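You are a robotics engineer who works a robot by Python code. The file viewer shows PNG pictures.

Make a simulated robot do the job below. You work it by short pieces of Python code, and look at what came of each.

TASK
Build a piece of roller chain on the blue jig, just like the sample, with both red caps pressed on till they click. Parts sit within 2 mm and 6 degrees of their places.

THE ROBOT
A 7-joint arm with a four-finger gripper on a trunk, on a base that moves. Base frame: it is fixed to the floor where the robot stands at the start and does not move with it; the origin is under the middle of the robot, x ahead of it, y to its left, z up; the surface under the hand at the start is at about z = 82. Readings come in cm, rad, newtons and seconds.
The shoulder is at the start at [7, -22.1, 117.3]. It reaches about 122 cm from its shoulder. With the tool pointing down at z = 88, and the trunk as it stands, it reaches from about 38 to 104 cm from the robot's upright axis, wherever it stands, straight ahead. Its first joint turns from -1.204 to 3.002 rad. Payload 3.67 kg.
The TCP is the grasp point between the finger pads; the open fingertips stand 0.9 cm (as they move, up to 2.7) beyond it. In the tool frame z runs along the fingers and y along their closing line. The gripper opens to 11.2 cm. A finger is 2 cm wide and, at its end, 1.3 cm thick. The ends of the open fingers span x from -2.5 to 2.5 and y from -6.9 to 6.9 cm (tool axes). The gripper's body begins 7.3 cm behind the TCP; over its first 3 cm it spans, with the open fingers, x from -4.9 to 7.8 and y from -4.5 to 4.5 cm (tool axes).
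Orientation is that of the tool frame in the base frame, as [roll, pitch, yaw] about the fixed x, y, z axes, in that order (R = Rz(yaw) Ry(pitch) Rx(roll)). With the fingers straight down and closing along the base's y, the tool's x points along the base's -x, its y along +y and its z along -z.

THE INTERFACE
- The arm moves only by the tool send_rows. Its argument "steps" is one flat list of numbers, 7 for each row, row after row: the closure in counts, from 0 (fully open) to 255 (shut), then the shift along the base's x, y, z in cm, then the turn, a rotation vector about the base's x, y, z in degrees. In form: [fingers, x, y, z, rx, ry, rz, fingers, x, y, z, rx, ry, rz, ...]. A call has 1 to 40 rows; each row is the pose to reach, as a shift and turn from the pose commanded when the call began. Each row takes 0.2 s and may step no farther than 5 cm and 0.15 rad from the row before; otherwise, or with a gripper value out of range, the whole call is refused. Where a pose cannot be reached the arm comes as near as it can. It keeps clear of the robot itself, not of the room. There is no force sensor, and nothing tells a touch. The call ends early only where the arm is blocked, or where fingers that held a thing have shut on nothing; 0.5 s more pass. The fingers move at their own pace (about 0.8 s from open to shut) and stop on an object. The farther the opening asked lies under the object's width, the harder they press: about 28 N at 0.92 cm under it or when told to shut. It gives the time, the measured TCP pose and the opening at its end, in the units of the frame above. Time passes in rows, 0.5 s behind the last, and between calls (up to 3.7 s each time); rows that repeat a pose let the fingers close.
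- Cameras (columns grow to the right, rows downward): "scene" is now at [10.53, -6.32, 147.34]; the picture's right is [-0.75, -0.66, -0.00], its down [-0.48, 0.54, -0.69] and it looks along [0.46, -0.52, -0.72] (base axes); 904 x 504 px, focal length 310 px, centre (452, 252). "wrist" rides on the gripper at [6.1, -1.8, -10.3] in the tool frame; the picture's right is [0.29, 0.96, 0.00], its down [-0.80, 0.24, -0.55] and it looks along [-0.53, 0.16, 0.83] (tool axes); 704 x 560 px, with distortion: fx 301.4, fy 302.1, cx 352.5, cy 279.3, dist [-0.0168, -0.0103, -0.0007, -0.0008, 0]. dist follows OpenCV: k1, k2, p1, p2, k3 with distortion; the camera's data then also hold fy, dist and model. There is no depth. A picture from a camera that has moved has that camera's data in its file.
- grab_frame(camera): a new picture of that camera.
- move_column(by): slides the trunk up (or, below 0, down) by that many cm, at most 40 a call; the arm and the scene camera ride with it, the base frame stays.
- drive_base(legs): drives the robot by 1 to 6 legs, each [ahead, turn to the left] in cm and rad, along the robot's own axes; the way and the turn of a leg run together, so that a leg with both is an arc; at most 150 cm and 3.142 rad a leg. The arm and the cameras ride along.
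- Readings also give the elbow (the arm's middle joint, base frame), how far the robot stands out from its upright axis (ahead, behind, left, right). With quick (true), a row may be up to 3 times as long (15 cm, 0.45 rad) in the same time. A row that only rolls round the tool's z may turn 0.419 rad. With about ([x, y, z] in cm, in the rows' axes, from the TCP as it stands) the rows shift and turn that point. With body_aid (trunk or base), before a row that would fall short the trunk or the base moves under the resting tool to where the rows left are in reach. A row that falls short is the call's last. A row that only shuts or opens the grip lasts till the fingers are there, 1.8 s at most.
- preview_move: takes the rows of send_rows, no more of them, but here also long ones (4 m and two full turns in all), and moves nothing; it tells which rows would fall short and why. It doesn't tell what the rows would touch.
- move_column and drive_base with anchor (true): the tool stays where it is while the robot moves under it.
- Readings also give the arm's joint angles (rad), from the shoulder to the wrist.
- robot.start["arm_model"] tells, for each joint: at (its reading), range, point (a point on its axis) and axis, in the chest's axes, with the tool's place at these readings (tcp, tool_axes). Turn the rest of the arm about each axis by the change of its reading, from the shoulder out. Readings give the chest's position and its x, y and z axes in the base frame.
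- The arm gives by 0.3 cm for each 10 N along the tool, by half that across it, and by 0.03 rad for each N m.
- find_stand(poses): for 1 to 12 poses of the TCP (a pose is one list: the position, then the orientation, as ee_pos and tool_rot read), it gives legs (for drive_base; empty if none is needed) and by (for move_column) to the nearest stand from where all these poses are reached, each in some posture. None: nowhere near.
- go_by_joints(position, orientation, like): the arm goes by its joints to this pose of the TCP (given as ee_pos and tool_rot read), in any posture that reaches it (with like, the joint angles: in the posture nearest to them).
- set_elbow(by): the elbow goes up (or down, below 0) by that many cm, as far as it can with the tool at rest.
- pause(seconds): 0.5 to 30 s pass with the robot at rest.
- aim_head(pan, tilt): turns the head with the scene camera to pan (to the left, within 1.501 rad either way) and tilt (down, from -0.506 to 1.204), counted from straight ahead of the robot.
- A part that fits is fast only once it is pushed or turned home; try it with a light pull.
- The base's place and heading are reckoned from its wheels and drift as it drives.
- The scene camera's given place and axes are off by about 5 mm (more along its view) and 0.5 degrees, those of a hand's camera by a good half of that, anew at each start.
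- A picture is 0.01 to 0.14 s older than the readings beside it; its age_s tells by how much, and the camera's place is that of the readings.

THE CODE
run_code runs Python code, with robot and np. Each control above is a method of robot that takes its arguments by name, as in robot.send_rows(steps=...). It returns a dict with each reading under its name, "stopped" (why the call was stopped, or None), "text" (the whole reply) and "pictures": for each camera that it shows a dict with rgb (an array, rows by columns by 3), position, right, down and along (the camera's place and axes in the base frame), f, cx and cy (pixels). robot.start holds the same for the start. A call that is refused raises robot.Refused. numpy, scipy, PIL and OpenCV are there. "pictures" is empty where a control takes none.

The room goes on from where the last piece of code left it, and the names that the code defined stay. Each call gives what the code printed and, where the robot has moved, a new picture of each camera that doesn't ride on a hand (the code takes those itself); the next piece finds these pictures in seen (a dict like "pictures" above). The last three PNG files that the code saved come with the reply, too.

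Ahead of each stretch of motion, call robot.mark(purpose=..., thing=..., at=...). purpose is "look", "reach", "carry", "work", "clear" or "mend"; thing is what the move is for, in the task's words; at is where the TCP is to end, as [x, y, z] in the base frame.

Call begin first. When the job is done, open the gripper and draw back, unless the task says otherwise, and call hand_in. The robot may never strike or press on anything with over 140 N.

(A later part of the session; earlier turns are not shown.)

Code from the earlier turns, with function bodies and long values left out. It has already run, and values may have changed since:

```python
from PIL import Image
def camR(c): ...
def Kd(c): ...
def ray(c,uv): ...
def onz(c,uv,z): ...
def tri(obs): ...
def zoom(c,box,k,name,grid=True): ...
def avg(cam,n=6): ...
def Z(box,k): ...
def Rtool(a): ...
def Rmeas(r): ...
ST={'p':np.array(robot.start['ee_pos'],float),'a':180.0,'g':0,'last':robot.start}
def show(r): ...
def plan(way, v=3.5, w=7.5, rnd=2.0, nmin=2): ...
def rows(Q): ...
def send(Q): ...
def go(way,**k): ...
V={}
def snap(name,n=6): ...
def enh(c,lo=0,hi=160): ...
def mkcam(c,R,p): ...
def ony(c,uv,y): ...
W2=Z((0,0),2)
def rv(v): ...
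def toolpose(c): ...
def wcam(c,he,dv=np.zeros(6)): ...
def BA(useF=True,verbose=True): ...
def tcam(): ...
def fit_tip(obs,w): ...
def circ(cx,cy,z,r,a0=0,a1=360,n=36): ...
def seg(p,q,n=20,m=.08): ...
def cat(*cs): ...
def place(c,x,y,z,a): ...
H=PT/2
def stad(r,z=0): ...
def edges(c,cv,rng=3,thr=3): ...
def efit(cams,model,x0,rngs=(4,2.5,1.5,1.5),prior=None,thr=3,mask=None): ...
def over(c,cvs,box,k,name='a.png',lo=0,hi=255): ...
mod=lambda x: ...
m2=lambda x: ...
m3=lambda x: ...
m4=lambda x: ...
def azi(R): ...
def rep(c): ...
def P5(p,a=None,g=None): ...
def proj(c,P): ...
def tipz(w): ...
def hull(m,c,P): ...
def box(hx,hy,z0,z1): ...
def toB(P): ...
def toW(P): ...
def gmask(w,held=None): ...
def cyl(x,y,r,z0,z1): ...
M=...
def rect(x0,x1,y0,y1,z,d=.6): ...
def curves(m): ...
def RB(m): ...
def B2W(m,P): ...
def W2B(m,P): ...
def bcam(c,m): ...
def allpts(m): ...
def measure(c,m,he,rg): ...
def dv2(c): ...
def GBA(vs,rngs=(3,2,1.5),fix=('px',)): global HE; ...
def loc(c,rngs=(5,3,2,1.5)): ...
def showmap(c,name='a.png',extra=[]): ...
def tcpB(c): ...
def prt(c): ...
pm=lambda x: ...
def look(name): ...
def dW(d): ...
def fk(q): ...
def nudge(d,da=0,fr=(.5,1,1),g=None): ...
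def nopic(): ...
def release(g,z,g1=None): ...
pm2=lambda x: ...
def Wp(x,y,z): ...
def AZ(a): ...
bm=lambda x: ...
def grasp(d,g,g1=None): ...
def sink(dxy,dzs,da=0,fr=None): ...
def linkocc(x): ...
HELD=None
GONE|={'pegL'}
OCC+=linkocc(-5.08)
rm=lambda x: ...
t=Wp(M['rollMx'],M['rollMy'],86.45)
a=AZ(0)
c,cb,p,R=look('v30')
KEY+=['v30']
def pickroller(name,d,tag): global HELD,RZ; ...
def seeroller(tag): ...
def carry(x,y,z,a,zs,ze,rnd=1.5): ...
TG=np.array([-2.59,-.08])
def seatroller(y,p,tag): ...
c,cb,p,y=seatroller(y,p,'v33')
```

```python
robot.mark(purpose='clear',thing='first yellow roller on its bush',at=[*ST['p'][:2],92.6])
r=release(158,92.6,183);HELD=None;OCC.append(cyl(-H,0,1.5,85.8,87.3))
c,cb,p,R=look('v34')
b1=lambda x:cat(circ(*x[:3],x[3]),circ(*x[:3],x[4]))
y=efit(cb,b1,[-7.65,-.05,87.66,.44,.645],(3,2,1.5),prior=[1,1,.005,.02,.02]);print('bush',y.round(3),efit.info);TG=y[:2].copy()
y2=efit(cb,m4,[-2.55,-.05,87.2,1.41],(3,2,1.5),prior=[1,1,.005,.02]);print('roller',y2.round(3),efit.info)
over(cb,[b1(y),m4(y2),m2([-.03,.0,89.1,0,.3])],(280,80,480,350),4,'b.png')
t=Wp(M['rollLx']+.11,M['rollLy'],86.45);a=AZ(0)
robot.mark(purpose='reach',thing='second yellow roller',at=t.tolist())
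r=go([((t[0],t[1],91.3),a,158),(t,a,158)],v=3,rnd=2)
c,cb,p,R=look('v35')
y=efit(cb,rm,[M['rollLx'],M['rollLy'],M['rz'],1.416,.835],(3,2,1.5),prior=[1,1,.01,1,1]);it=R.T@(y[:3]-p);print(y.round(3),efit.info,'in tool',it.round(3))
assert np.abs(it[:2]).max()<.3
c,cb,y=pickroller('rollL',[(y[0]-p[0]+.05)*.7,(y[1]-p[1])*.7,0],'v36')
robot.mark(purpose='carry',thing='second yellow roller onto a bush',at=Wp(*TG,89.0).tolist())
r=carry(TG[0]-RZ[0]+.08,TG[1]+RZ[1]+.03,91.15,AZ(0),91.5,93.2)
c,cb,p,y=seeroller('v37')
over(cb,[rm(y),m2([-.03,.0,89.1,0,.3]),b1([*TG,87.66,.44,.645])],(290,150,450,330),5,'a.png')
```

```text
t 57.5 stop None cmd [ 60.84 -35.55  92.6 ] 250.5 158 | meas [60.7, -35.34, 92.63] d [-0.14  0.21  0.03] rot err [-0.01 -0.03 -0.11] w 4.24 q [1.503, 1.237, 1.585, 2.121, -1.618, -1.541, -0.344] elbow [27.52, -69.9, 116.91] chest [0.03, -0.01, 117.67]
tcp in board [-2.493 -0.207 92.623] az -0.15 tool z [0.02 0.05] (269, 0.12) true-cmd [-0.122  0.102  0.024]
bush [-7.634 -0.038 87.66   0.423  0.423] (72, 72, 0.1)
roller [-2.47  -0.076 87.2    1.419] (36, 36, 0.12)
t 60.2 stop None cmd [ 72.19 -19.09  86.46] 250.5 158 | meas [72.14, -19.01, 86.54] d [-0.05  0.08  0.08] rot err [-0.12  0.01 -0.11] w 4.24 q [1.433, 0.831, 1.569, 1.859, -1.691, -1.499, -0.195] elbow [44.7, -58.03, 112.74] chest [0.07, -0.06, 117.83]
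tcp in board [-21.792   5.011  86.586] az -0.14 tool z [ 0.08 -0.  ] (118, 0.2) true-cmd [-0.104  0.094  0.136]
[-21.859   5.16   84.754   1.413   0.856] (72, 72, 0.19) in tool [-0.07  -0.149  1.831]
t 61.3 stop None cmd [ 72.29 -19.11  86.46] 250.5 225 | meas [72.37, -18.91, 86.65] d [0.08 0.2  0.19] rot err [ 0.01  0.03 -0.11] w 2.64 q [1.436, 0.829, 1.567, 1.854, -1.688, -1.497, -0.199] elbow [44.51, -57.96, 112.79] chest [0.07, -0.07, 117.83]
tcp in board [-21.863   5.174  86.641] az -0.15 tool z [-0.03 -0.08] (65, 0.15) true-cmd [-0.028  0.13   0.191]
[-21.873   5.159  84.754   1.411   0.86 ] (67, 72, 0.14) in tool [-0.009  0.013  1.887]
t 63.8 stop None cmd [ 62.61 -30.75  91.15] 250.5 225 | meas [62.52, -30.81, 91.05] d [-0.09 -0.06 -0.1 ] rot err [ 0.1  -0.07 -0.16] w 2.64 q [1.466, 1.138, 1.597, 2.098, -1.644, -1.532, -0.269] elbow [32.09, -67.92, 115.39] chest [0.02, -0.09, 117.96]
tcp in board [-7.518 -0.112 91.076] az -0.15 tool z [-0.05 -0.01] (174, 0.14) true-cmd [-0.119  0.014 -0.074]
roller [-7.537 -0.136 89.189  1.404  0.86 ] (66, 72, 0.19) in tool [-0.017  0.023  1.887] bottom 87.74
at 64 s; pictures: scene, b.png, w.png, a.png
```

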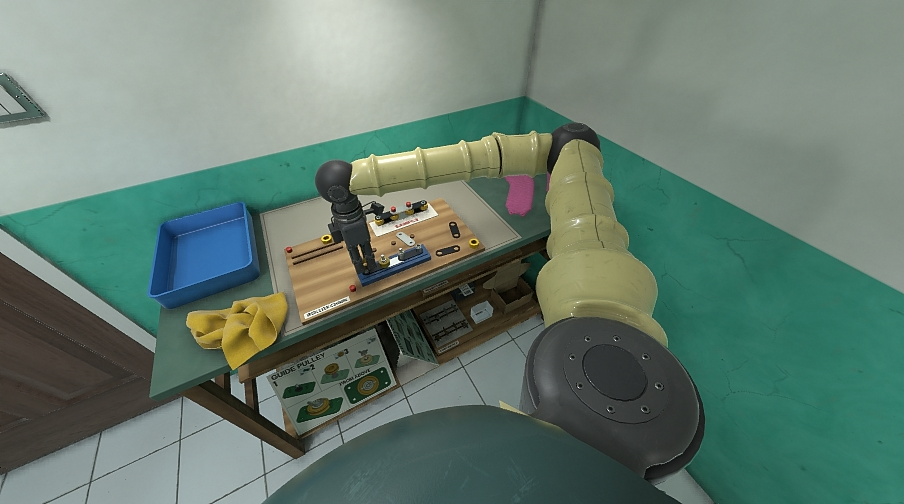

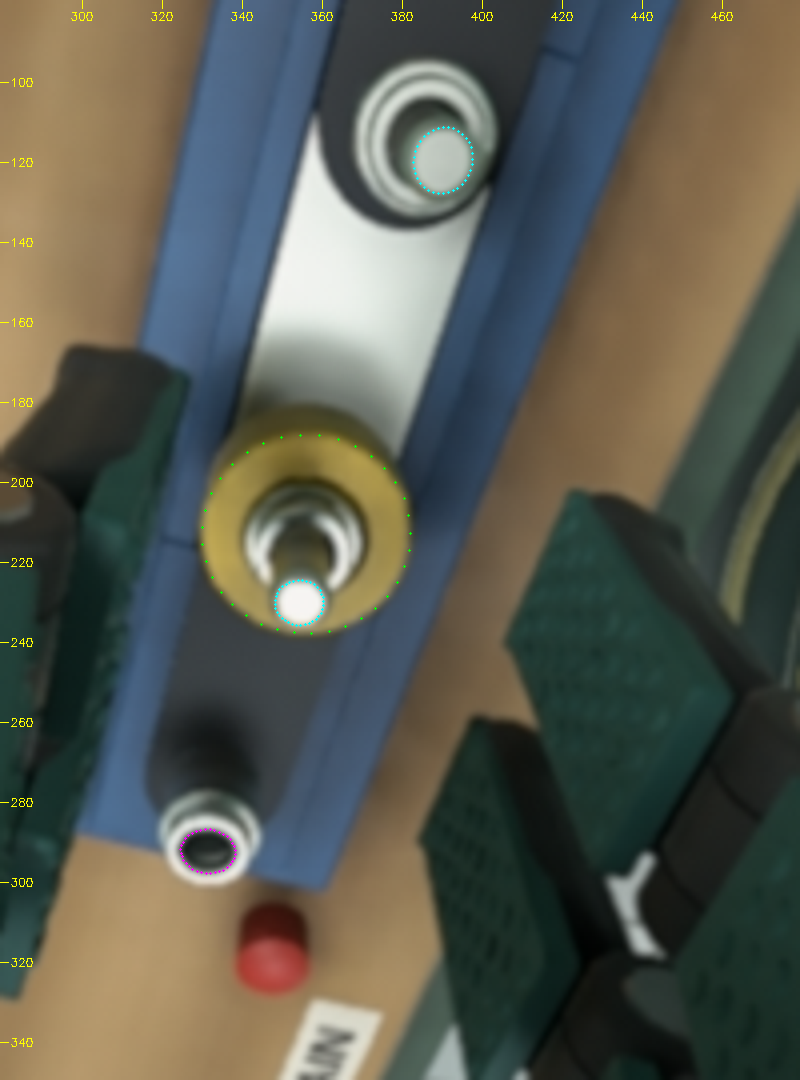

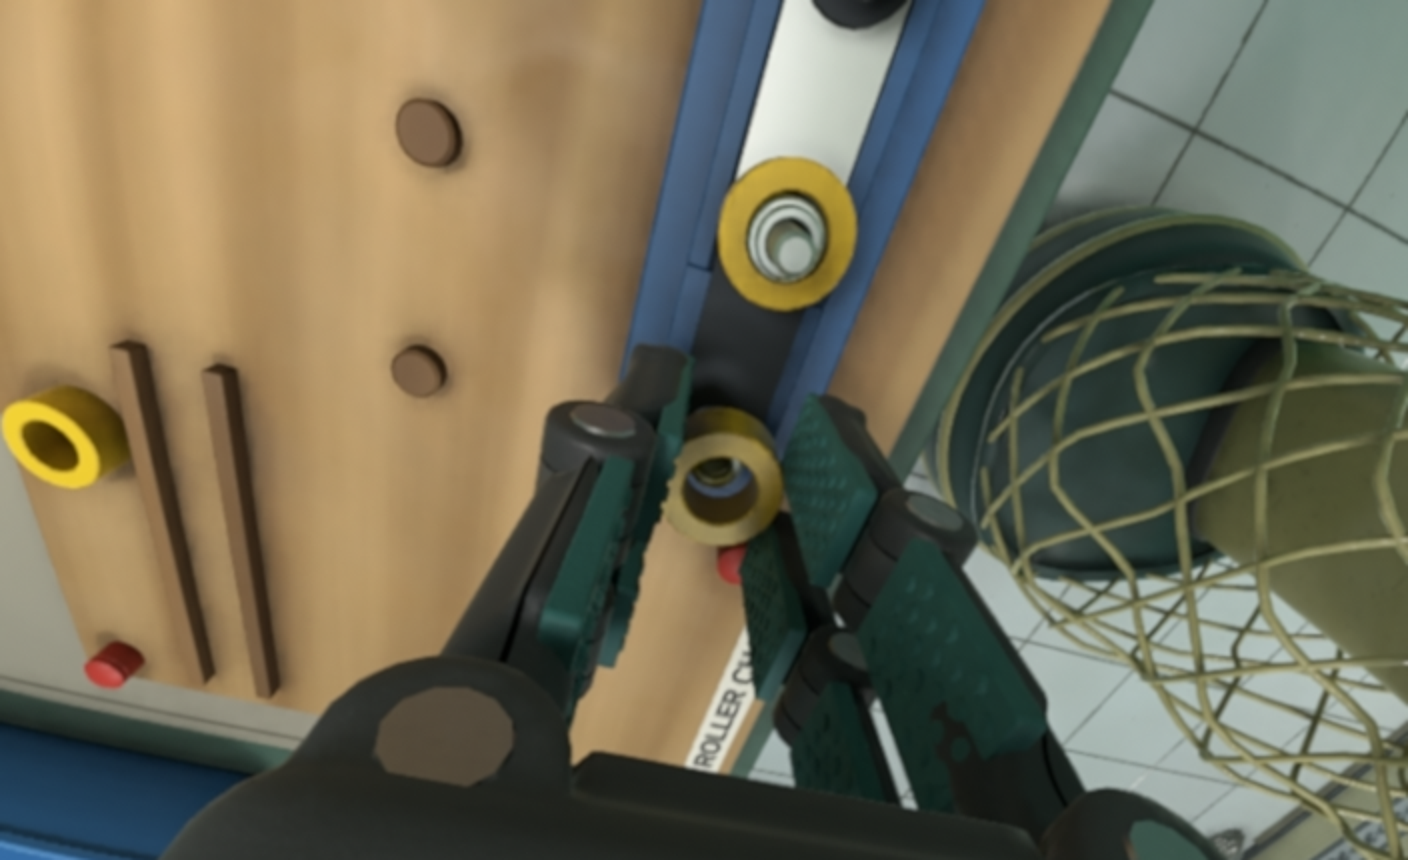

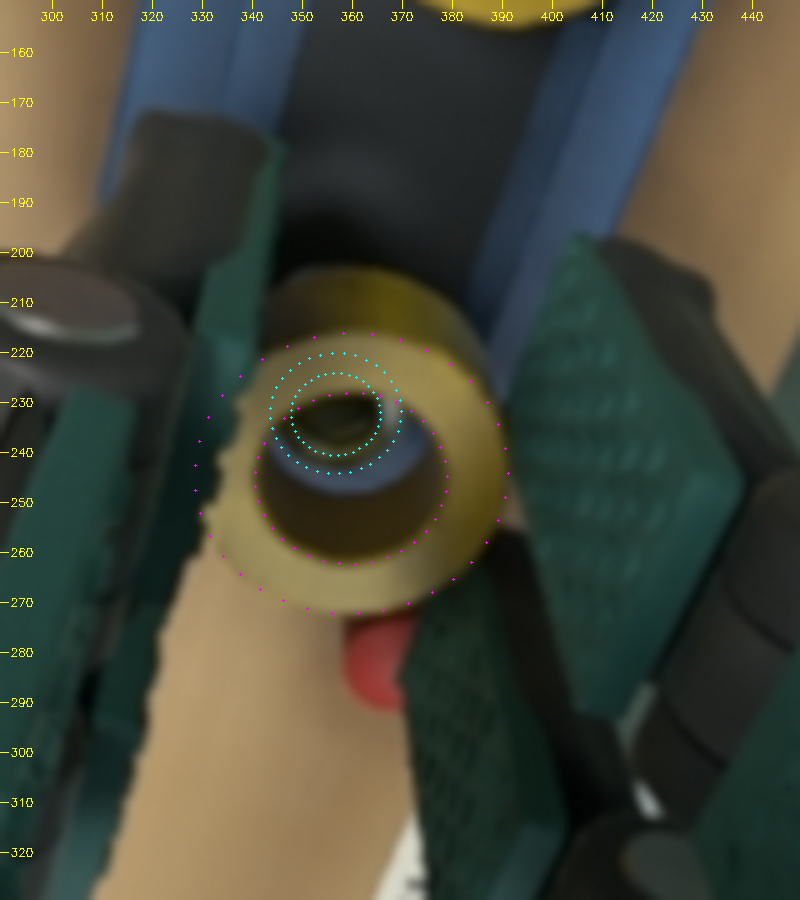

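```python
def seatroller(y,p,tag,gain=.7):
    d0=y[2]-1.45-86.95
    r=sink((TG-y[:2])*gain,[d0*.15,d0*.4,d0*.7,d0],0,[.6,1,1,1])
    c,cb,p,y=seeroller(tag+'a')
    if y[2]-1.45<87.17:
        dz=y[2]-1.45-85.78+.0
        r=sink((TG-y[:2])*.5,[dz*.3,dz*.75,dz])
        c,cb,p,y=seeroller(tag+'b')
    else: print('BLOCKED?')
    over(cb,[rm(y)],(290,150,450,330),5,'a.png');nopic()
    return c,cb,p,y
c,cb,p,y=seatroller(y,p,'v38')
```

```text
t 64.9 stop None cmd [ 62.7  -30.71  90.36] 250.5 225 | meas [62.74, -30.64, 90.4] d [0.04 0.07 0.04] rot err [-0.01 -0.03 -0.16] w 2.64 q [1.463, 1.134, 1.587, 2.093, -1.651, -1.524, -0.269] elbow [32.26, -67.98, 115.3] chest [0.03, -0.06, 117.95]
tcp in board [-7.65   0.041 90.424] az -0.17 tool z [-0.02 -0.03] (162, 0.15) true-cmd [-0.018  0.046  0.063]
roller [-7.666  0.022 88.537  1.407  0.852] (66, 72, 0.16) in tool [-0.015  0.018  1.887] bottom 87.09
t 65.8 stop None cmd [ 62.66 -30.72  89.06] 250.5 225 | meas [62.63, -30.65, 89.08] d [-0.03  0.07  0.02] rot err [-0.01 -0.03 -0.16] w 2.64 q [1.452, 1.133, 1.571, 2.091, -1.669, -1.503, -0.267] elbow [32.3, -67.82, 114.78] chest [0.02, -0.07, 117.95]
tcp in board [-7.677 -0.046 89.131] az -0.15 tool z [-0.03  0.01] (133, 0.19) true-cmd [-0.057  0.106  0.077]
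roller [-7.686 -0.049 87.244  1.416  0.791] (69, 72, 0.29) in tool [-0.008  0.004  1.887] bottom 85.79
at 66 s; pictures: scene, a.png
```

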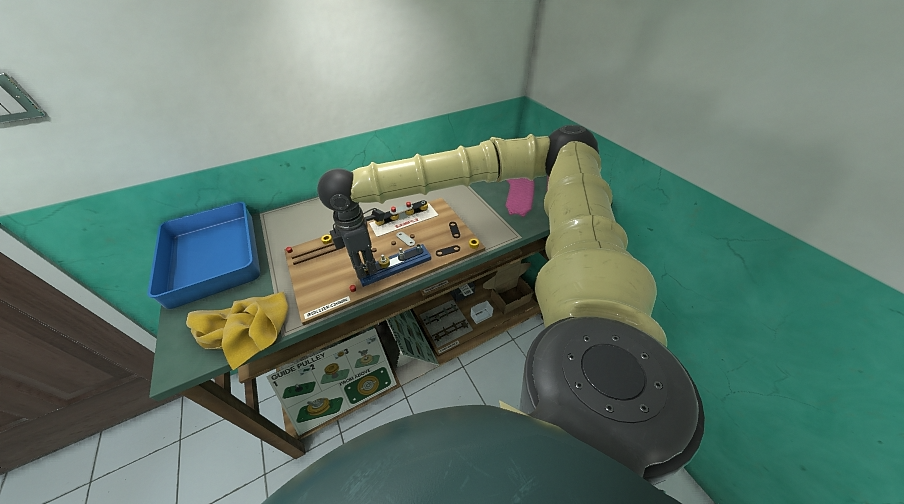

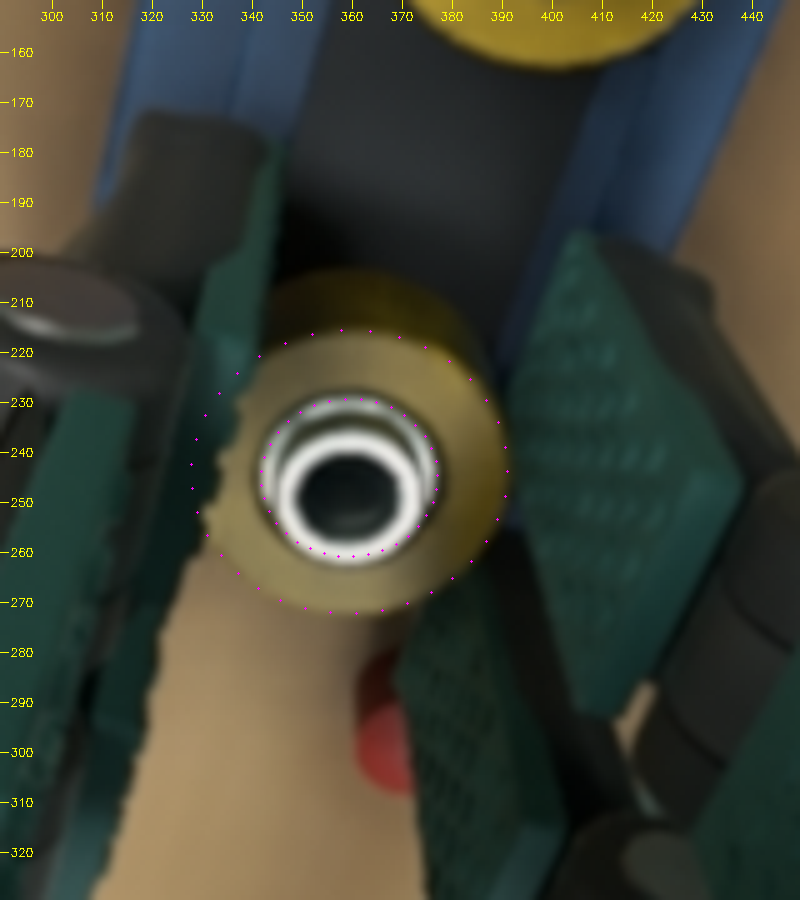

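```python
robot.mark(purpose='clear',thing='second yellow roller on its bush',at=[*ST['p'][:2],91.8])
r=release(158,91.8,183);HELD=None;OCC.append(cyl(-3*H,0,1.5,85.8,87.3))
c,cb,p,R=look('v39')
y2=efit(cb,m4,[-7.65,-.05,87.2,1.41],(3,2,1.5),prior=[1,1,.005,.02]);print('roller',y2.round(3),efit.info)
over(cb,[m4(y2),m2([-.03,.0,89.1,0,.3])],(280,50,480,300),4,'b.png')
t=Wp(M['rollFx']+.11,M['rollFy']+.03,87.02);a=AZ(0)
robot.mark(purpose='reach',thing='third yellow roller',at=t.tolist())
r=go([((t[0],t[1],91.3),a,158),(t,a,158)],v=3,rnd=2)
c,cb,p,R=look('v40')
y=efit(cb,rm,[M['rollFx'],M['rollFy'],M['rz'],1.416,.835],(3,2,1.5),prior=[1,1,.01,1,1]);it=R.T@(y[:3]-p);print(y.round(3),efit.info,'in tool',it.round(3))
bb=lambda x:cat(circ(x[0],x[1],x[2],.645),circ(x[0],x[1],x[2],.44),circ(x[0],x[1],x[2]-.42,.79))
for v in('v32','v34','v29'): print('bush R',efit(loc(V[v]),bb,[2.54,0,87.68],(2,1.5,1),prior=[1,1,.005]).round(3),efit.info)
```

```text
t 68.0 stop None cmd [ 62.66 -30.72  91.8 ] 250.5 158 | meas [62.61, -30.68, 91.75] d [-0.05  0.04 -0.05] rot err [ 0.1  -0.07 -0.16] w 4.23 q [1.471, 1.136, 1.602, 2.096, -1.635, -1.539, -0.269] elbow [31.97, -67.56, 115.62] chest [0.03, -0.06, 117.98]
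tcp in board [-7.631  0.009 91.739] az -0.19 tool z [-0.15 -0.  ] (222, 0.16) true-cmd [-0.022  0.044 -0.058]
roller [-7.623 -0.04  87.2    1.416] (36, 36, 0.11)
t 70.5 stop None cmd [ 82.67 -31.18  87.03] 250.5 158 | meas [82.76, -30.97, 87.24] d [0.09 0.21 0.21] rot err [ 0.12 -0.01 -0.16] w 4.23 q [1.44, 0.853, 1.597, 1.55, -1.653, -1.496, -0.531] elbow [43.71, -59.0, 113.34] chest [0.17, -0.02, 118.06]
tcp in board [-14.026  18.973  87.244] az -0.18 tool z [-0.1  -0.09] (80, 0.23) true-cmd [-0.014  0.204  0.224]
[-13.952  19.031  84.754   1.418   0.849] (72, 72, 0.18) in tool [ 0.078 -0.061  2.489]
bush R [ 2.532  0.009 87.68 ] (85, 108, 0.55)
bush R [ 2.518  0.016 87.68 ] (88, 108, 0.57)
bush R [ 2.514  0.011 87.68 ] (87, 108, 0.54)
at 71 s; pictures: scene, b.png, w.png
```

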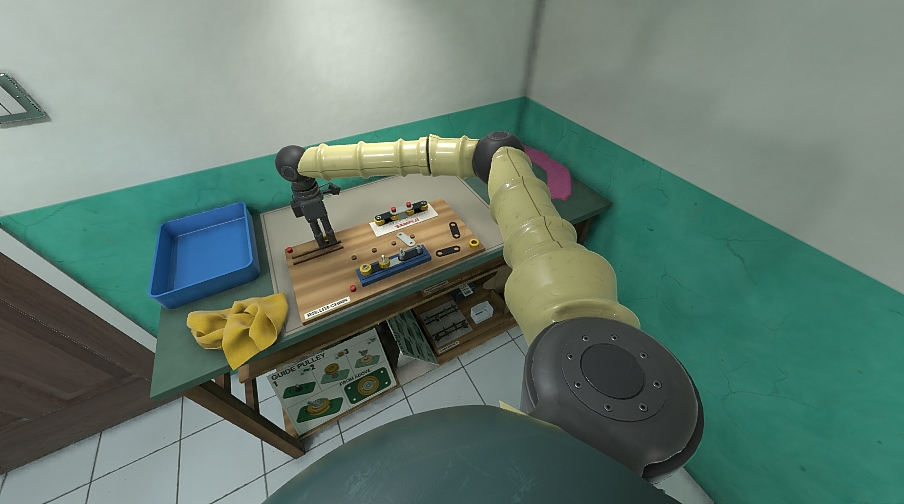

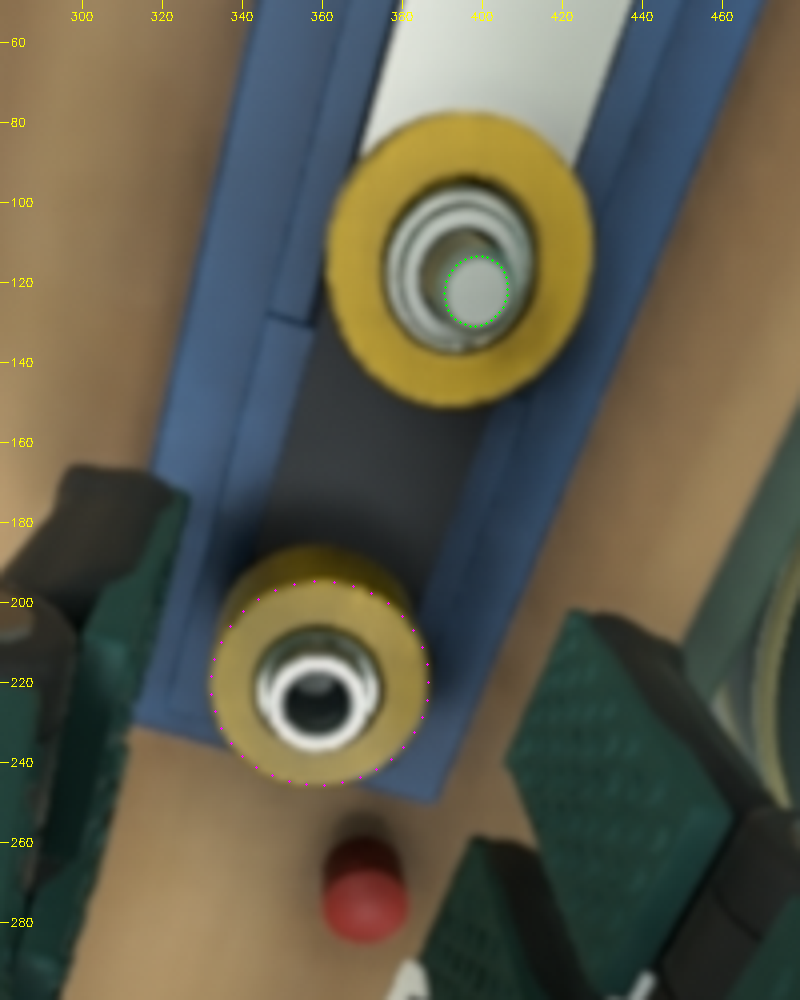

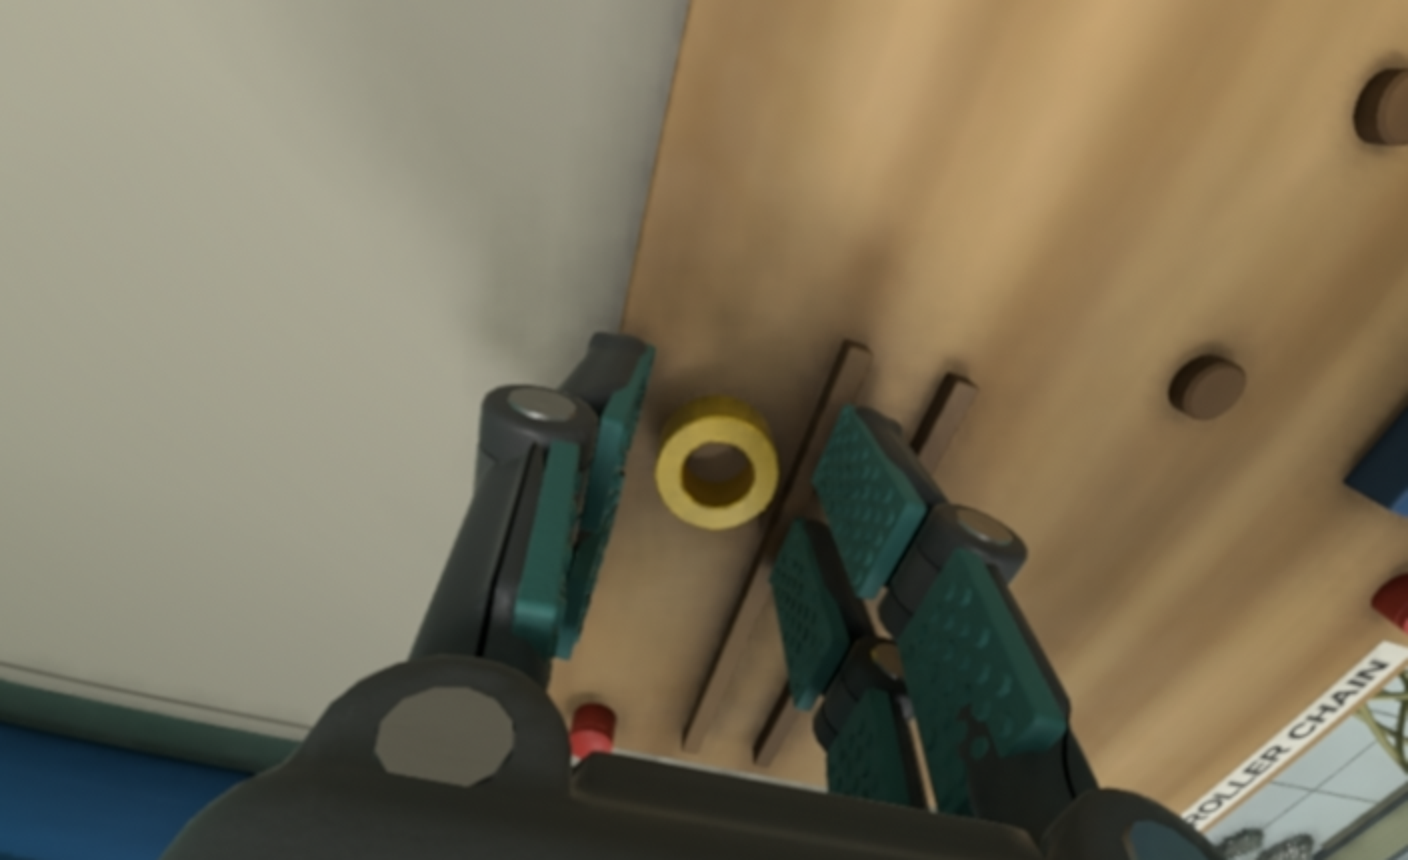

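```python
KEY+=['v35','v40']
c,cb,y=pickroller('rollF',[.06,.05,-.18],'v41')
HELD=[cyl(0,0,1.45,2.2,3.85)]
TG=np.array([2.525,.01])
robot.mark(purpose='carry',thing='third yellow roller onto a bush',at=Wp(*TG,85.78+1.45+RZ[2]).tolist())
r=carry(TG[0]-RZ[0]+.08,TG[1]+RZ[1]+.06,87.85+1.45+RZ[2],AZ(0),92.5,94.6)
c,cb,p,y=seeroller('v42')
over(cb,[rm(y),m2([-.03,.0,89.1,0,.3]),b1([*TG,87.66,.44,.645]),circ(y[0],y[1],y[2]-1.45,1.41,-90,90,18)],(290,150,450,330),5,'a.png')
print('bush RR',efit(cb,bb,[7.62,0.03,87.68],(2,1.5,1),prior=[1,1,.005]).round(3),efit.info)
```

```text
t 71.6 stop None cmd [ 82.7  -31.25  86.85] 250.5 225 | meas [82.75, -31.16, 87.09] d [0.05 0.09 0.24] rot err [ 0.23 -0.04 -0.16] w 2.61 q [1.44, 0.853, 1.595, 1.546, -1.653, -1.492, -0.534] elbow [43.62, -59.11, 113.46] chest [0.16, -0.03, 118.05]
tcp in board [-13.887  19.08   87.124] az -0.18 tool z [-0.16 -0.08] (30, 0.16) true-cmd [0.013 0.11  0.284]
[-14.003  19.06   84.754   1.413   0.848] (65, 72, 0.21) in tool [-0.109  0.018  2.37 ]
t 74.8 stop None cmd [ 59.26 -40.45  91.67] 250.5 225 | meas [59.09, -40.49, 91.88] d [-0.17 -0.04  0.21] rot err [ 0.23 -0.04 -0.16] w 2.61 q [1.471, 1.332, 1.593, 2.117, -1.627, -1.518, -0.442] elbow [22.7, -71.8, 116.86] chest [-0.05, -0.16, 118.16]
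tcp in board [ 2.79   0.047 91.822] az -0.16 tool z [-0.19 -0.12] (339, 0.13) true-cmd [-0.063 -0.058  0.152]
roller [ 2.654  0.026 89.453  1.409  0.852] (66, 72, 0.25) in tool [-0.128  0.017  2.37 ] bottom 88.0
bush RR [ 7.592  0.032 87.68 ] (103, 108, 0.35)
at 75 s; pictures: scene, w.png, a.png
```

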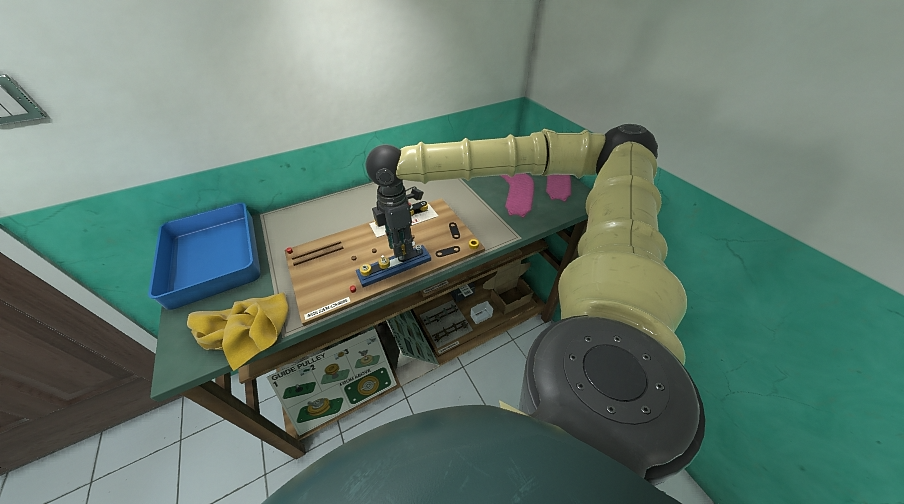

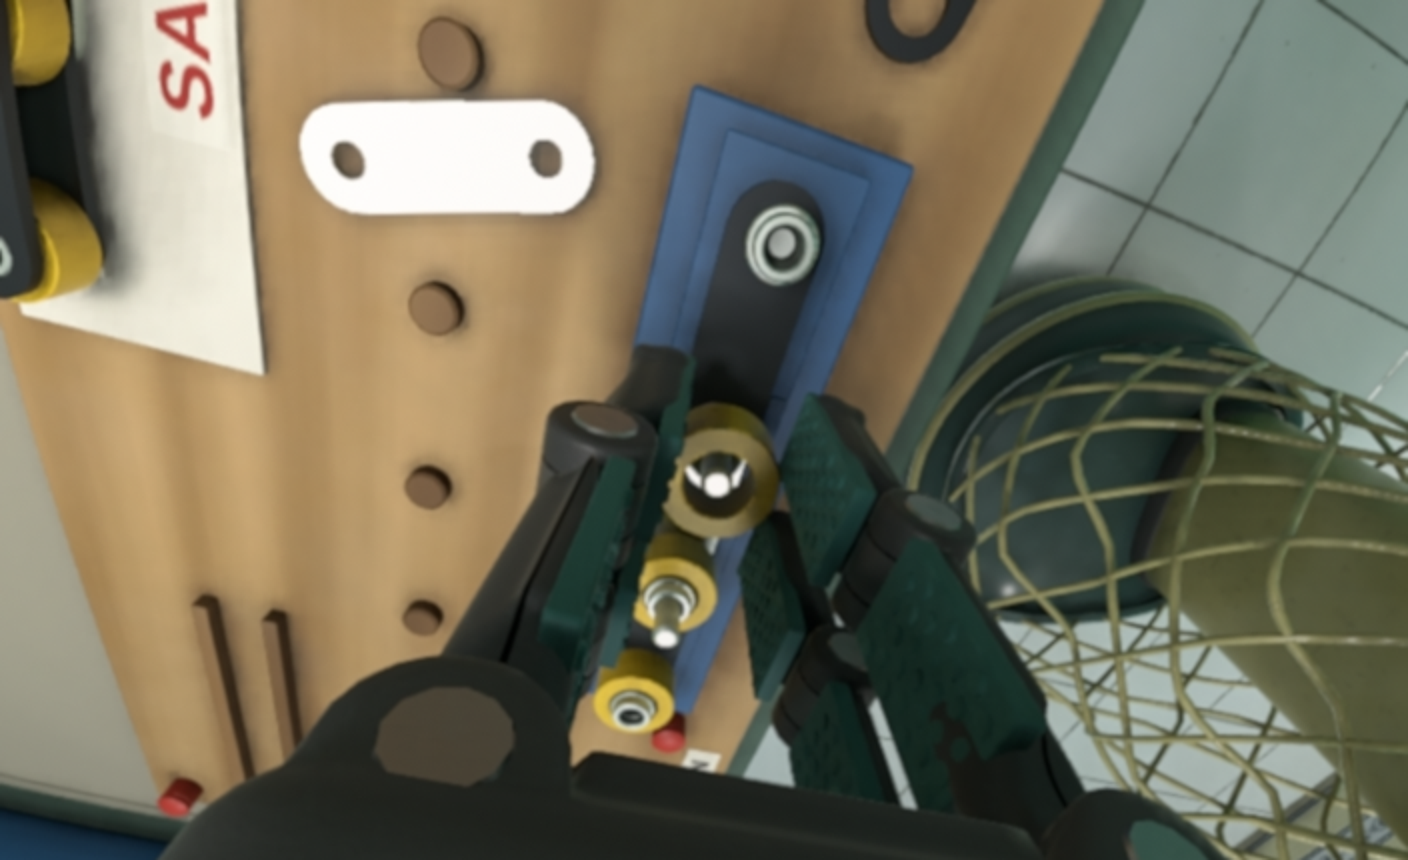

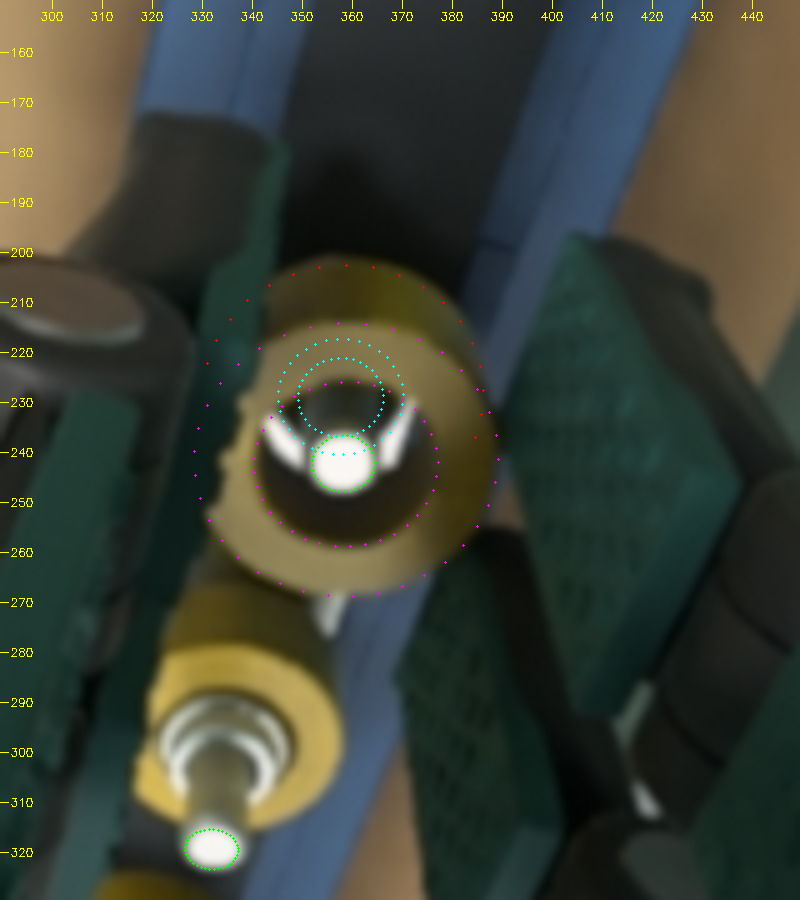

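```python
def rolt(x):
    cv=cat(circ(0,0,0,1.41,-170,60,36),circ(0,0,0,.855),circ(0,0,-1.45,1.41,-70,50,24),circ(0,0,-1.45,.855,130,230,14))
    R_=rv([x[3],x[4],0]);return cv[0]@R_.T+x[:3],cv[1]@R_.T
ims=[]
for v,z_ in(('v32',1.842),('v37',1.887),('v40',2.489),('v41',2.37),('v42',2.37)):
    cb_=loc(V[v]);p_,R_=tcpB(V[v]);x=efit(cb_,rolt,[p_[0]-.05,p_[1],p_[2]-z_,0,0],(4,3,2,1.5),thr=1.5,prior=[1,1,.03,20,20]);print(v,x.round(3),(x[:3]-p_).round(3),efit.info)
    over(cb_,[rolt(x)],(320,190,400,280),5,'a.png',0,170);ims.append(np.array(Image.open('a.png')))
Image.fromarray(np.hstack([ims[1],ims[3],ims[4]])).save('a.png')
```

```text
v32 [-2.67  -0.027 89.233 -0.127 -1.601] [-0.02   0.009 -1.764] (100, 110, 0.2)
v37 [-7.467 -0.105 89.335  0.959 -1.308] [ 0.051  0.007 -1.741] (106, 110, 0.23)
v40 [-13.935  19.034  84.777   0.388   0.928] [ 0.091  0.061 -2.467] (107, 110, 0.18)
v41 [-13.962  19.065  84.836   1.09    0.305] [-0.075 -0.015 -2.288] (106, 110, 0.25)
v42 [ 2.744  0.053 89.628  1.    -1.741] [-0.045  0.006 -2.195] (101, 110, 0.26)
at 75 s; pictures: a.png
```

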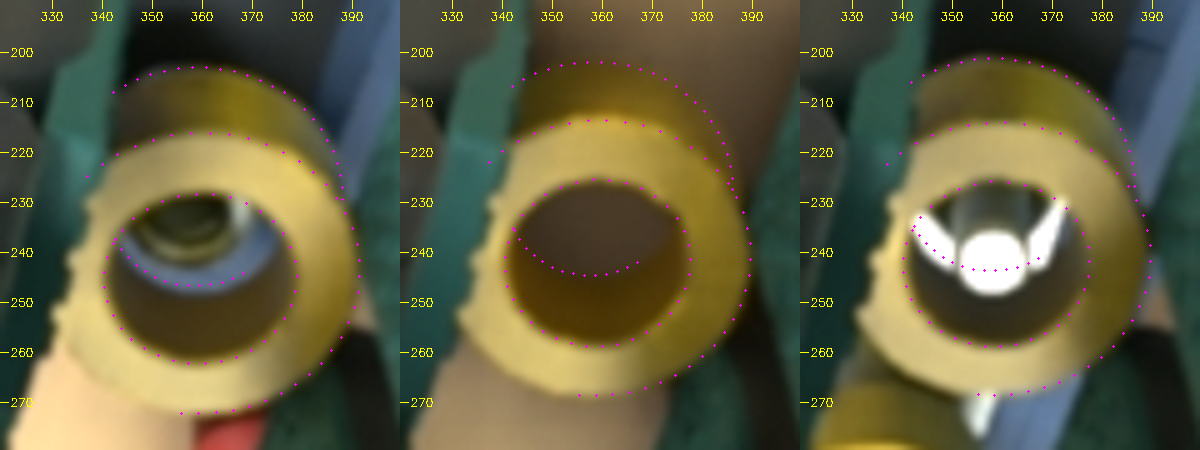

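```python
y[0]+=.03
c,cb,p,y=seatroller(y,p,'v43')
```

```text
t 76.0 stop None cmd [ 59.29 -40.34  90.62] 250.5 225 | meas [59.28, -40.31, 90.79] d [-0.01  0.03  0.17] rot err [0.32 0.04 0.01] w 2.61 q [1.429, 1.326, 1.618, 2.115, -1.642, -1.51, -0.438] elbow [23.09, -71.58, 115.92] chest [-0.09, -0.14, 118.12]
tcp in board [ 2.571  0.079 90.786] az -0.15 tool z [-0.25 -0.18] (301, 0.12) true-cmd [0.013 0.029 0.168]
roller [ 2.427  0.052 88.416  1.41   0.842] (63, 72, 0.19) in tool [-0.134  0.019  2.37 ] bottom 86.97
t 77.1 stop None cmd [ 59.25 -40.38  89.43] 250.5 225 | meas [59.3, -40.21, 89.49] d [0.05 0.17 0.06] rot err [ 0.28 -0.06  0.01] w 2.61 q [1.421, 1.325, 1.602, 2.114, -1.658, -1.491, -0.436] elbow [23.02, -71.61, 115.55] chest [-0.1, -0.11, 118.1]
tcp in board [ 2.528  0.007 89.592] az -0.14 tool z [-0.21 -0.11] (278, 0.15) true-cmd [-0.004  0.133  0.161]
roller [ 2.429 -0.02  87.223  1.416  0.793] (64, 72, 0.25) in tool [-0.091  0.023  2.37 ] bottom 85.77
at 77 s; pictures: scene, a.png
```

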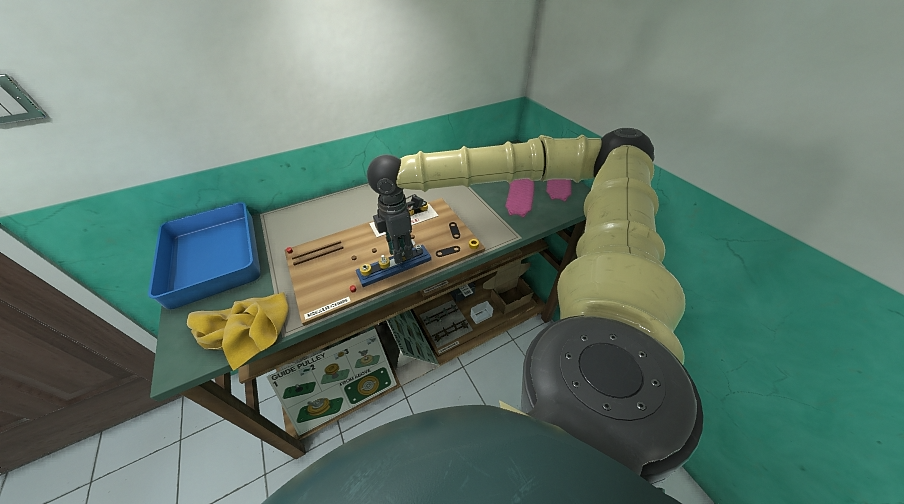

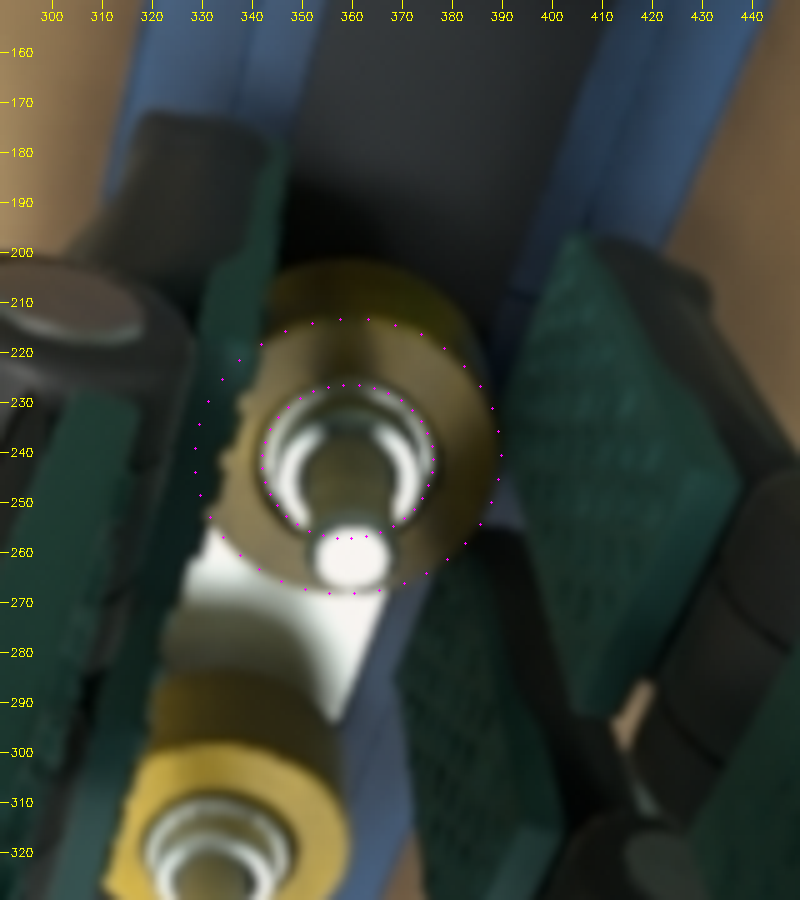

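```python
robot.mark(purpose='clear',thing='third yellow roller on its bush',at=[*ST['p'][:2],92.6])
r=release(158,92.6,183);HELD=None;OCC.append(cyl(H,0,1.5,85.8,87.3))
c,cb,p,R=look('v44')
y=efit(cb,bb,[7.6,.02,87.68],(3,2,1.5,1),prior=[1,1,.005]);print('bush',y.round(3),efit.info);TG=y[:2].copy()
y2=efit(cb,m4,[2.5,0,87.2,1.41],(3,2,1.5),prior=[1,1,.005,.02]);print('roller',y2.round(3),efit.info)
over(cb,[bb(y),m4(y2),m2([-.03,.0,89.1,0,.3])],(280,80,480,380),3,'b.png')
t=Wp(M['rollRx']+.03,M['rollRy'],86.42);a=AZ(0)
robot.mark(purpose='reach',thing='fourth yellow roller',at=t.tolist())
r=go([((t[0],t[1],91.3),a,158),(t,a,158)],v=3,rnd=2)
c,cb,p,R=look('v45')
y=efit(cb,rm,[M['rollRx'],M['rollRy'],M['rz'],1.416,.845],(3,2,1.5),prior=[1,1,.01,1,1]);it=R.T@(y[:3]-p);print(y.round(3),efit.info,'in tool',it.round(3))
assert np.abs(it[:2]).max()<.3
c,cb,y=pickroller('rollR',[(y[0]-p[0]+.04)*.7,(y[1]-p[1])*.7,0],'v46')
robot.mark(purpose='carry',thing='fourth yellow roller onto a bush',at=Wp(*TG,89.0).tolist())
r=carry(TG[0]-RZ[0]+.08,TG[1]+RZ[1]+.05,87.8+1.45+RZ[2],AZ(0),91.5,93.2)
c,cb,p,y=seeroller('v47')
over(cb,[rm(y),m2([-.03,.0,89.1,0,.3]),b1([*TG,87.66,.44,.645])],(290,150,450,330),5,'a.png')
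```

```text
t 79.0 stop None cmd [ 59.25 -40.38  92.6 ] 250.5 158 | meas [59.19, -40.44, 92.58] d [-0.06 -0.06 -0.02] rot err [ 0.39 -0.1   0.01] w 4.27 q [1.468, 1.333, 1.614, 2.121, -1.616, -1.532, -0.44] elbow [22.78, -71.59, 116.6] chest [-0.09, -0.12, 118.1]
tcp in board [ 2.664 -0.008 92.595] az -0.11 tool z [-0.34 -0.12] (373, 0.15) true-cmd [-0.065  0.01  -0.006]
bush [ 7.562  0.011 87.68 ] (101, 108, 0.22)
roller [ 2.541  0.043 87.2    1.412] (36, 36, 0.22)
t 81.6 stop None cmd [ 48.87 -58.71  86.41] 250.5 158 | meas [48.73, -58.76, 86.41] d [-0.14 -0.05  0.  ] rot err [0.43 0.01 0.01] w 4.27 q [1.463, 1.693, 1.464, 2.096, -1.663, -1.377, -0.817] elbow [3.97, -74.33, 118.12] chest [-0.11, -0.12, 118.1]
tcp in board [23.453 -3.647 86.291] az -0.12 tool z [-0.31 -0.21] (231, 0.28) true-cmd [-0.05  -0.045 -0.129]
[23.399 -3.617 84.754  1.404  0.854] (72, 72, 0.14) in tool [-0.046 -0.036  1.537]
t 83.0 stop None cmd [ 48.89 -58.7   86.41] 250.5 225 | meas [48.79, -58.5, 86.31] d [-0.1  0.2 -0.1] rot err [ 0.   -0.16 -0.16] w 2.61 q [1.463, 1.693, 1.464, 2.101, -1.67, -1.375, -0.812] elbow [3.97, -74.33, 118.12] chest [-0.1, -0.12, 118.1]
tcp in board [23.348 -3.638 86.376] az -0.21 tool z [-0.15  0.21] (179, 0.19) true-cmd [-0.029  0.049 -0.044]
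[23.282 -3.636 84.754  1.406  0.853] (66, 72, 0.17) in tool [-0.062  0.004  1.622]
t 85.5 stop None cmd [ 57.58 -45.15  90.87] 250.5 225 | meas [57.45, -45.01, 90.76] d [-0.13  0.14 -0.11] rot err [ 0.   -0.16 -0.16] w 2.61 q [1.513, 1.417, 1.534, 2.115, -1.63, -1.492, -0.527] elbow [18.85, -72.96, 117.03] chest [-0.01, -0.08, 117.67]
tcp in board [ 7.528  0.083 90.92 ] az -0.17 tool z [-0.11  0.25] (268, 0.1) true-cmd [0.076 0.159 0.049]
roller [ 7.458  0.09  89.299  1.405  0.854] (66, 72, 0.13) in tool [-0.067  0.001  1.622] bottom 87.85
at 85 s; pictures: scene, b.png, w.png, a.png
```

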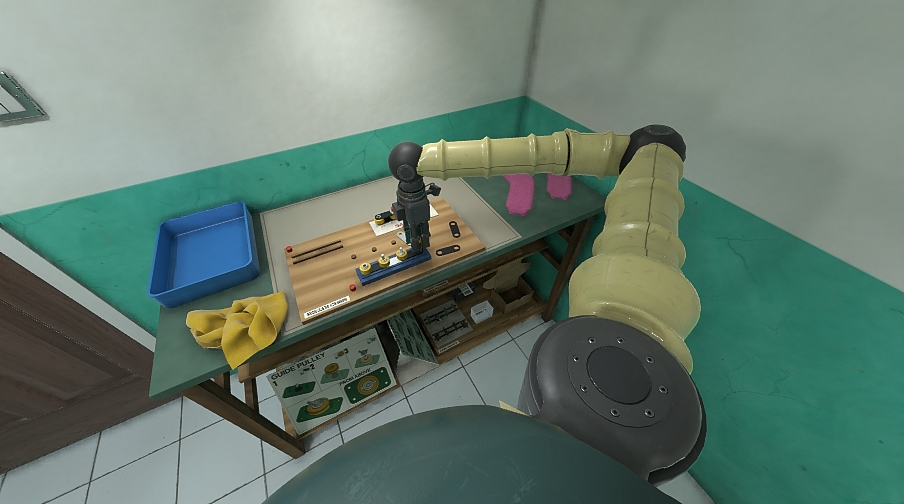

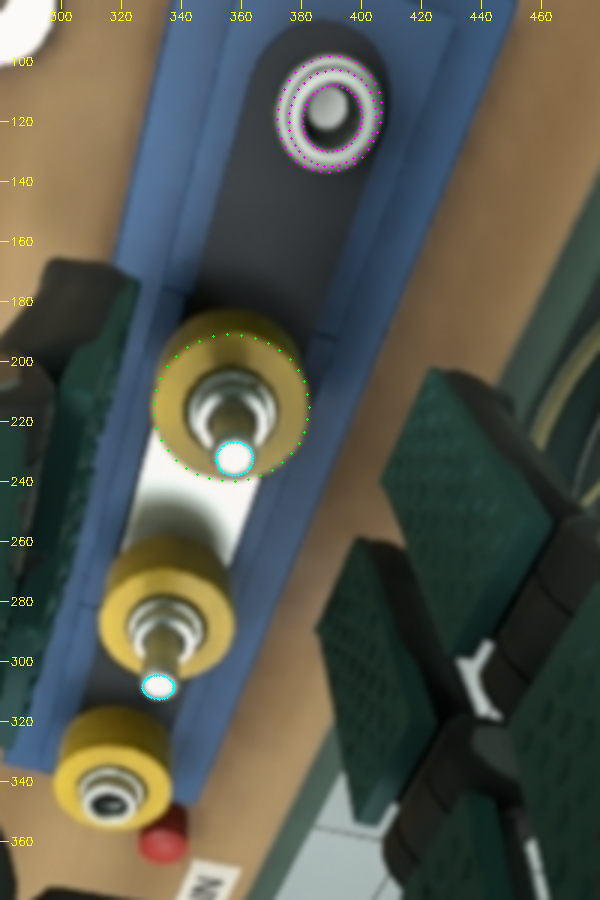

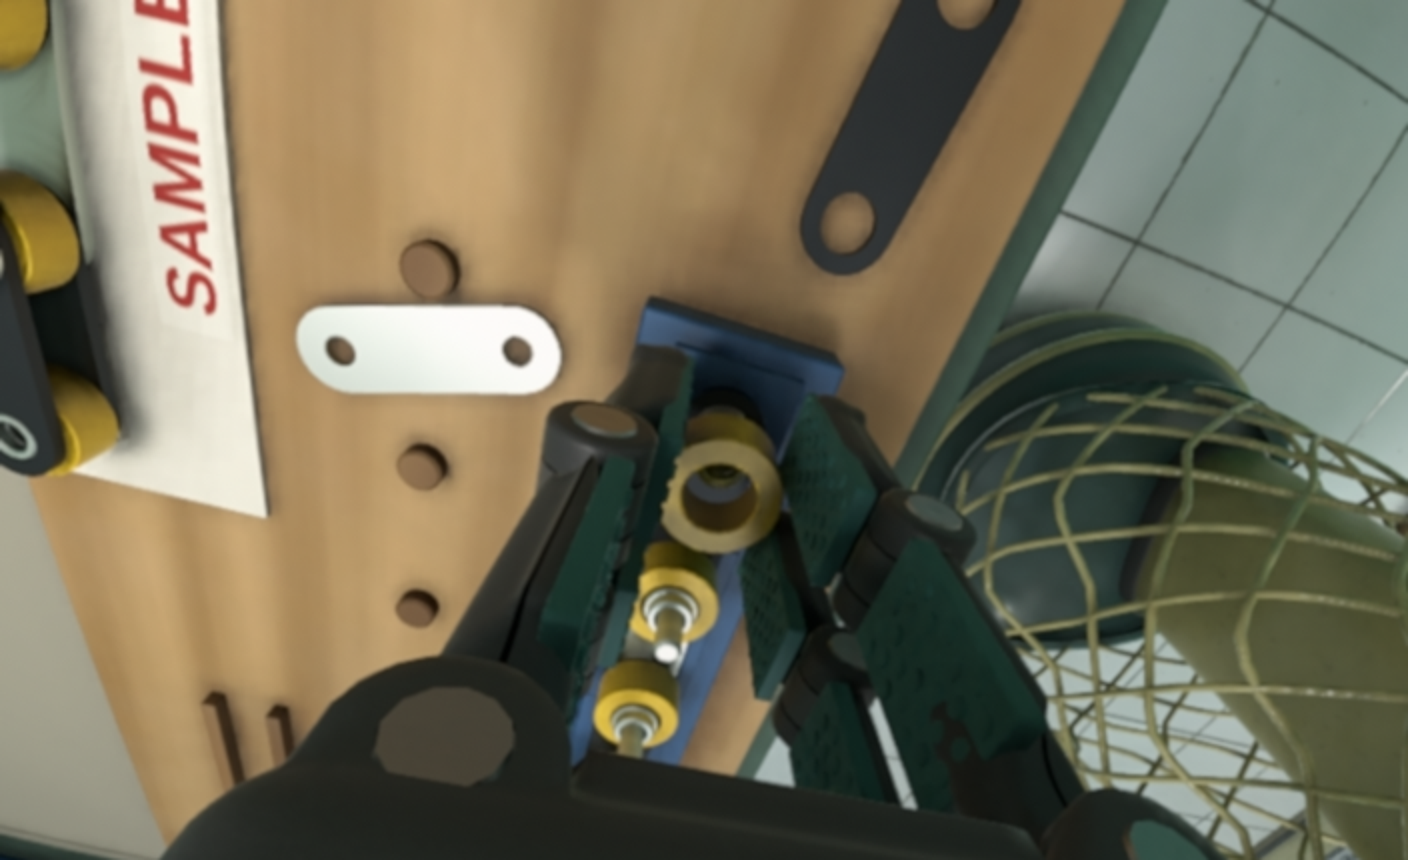

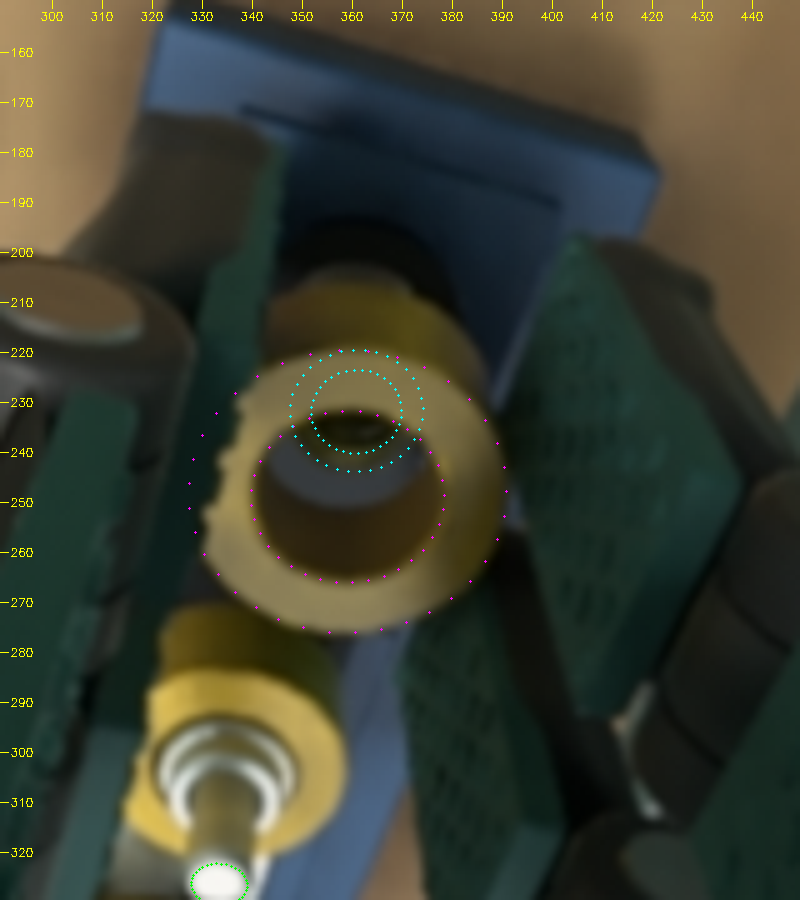

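```python
KEY+=['v44','v45']
c,cb,p,y=seatroller(y,p,'v48',.65)
```

```text
t 86.7 stop None cmd [ 57.5  -45.19  89.97] 250.5 225 | meas [57.48, -45.14, 89.97] d [-0.02  0.05  0.  ] rot err [ 0.11 -0.2  -0.16] w 2.61 q [1.506, 1.419, 1.522, 2.114, -1.639, -1.477, -0.531] elbow [18.28, -73.31, 116.71] chest [0.02, -0.12, 117.67]
tcp in board [ 7.746  0.047 90.01 ] az -0.18 tool z [-0.18  0.1 ] (256, 0.1) true-cmd [0.041 0.013 0.037]
roller [ 7.665  0.047 88.388  1.406  0.838] (64, 72, 0.15) in tool [-0.075  0.003  1.622] bottom 86.94
t 87.7 stop None cmd [ 57.5  -45.14  88.81] 250.5 225 | meas [57.46, -45.14, 88.79] d [-0.04 -0.   -0.02] rot err [ 0.   -0.16 -0.16] w 2.61 q [1.497, 1.415, 1.506, 2.112, -1.655, -1.456, -0.527] elbow [18.51, -72.74, 116.46] chest [0.01, -0.11, 117.68]
tcp in board [ 7.706  0.013 88.769] az -0.2 tool z [-0.09  0.17] (250, 0.12) true-cmd [ 0.023  0.007 -0.045]
roller [ 7.641  0.001 87.148  1.403  0.776] (55, 72, 0.19) in tool [-0.063  0.016  1.622] bottom 85.7
at 88 s; pictures: scene, a.png
```

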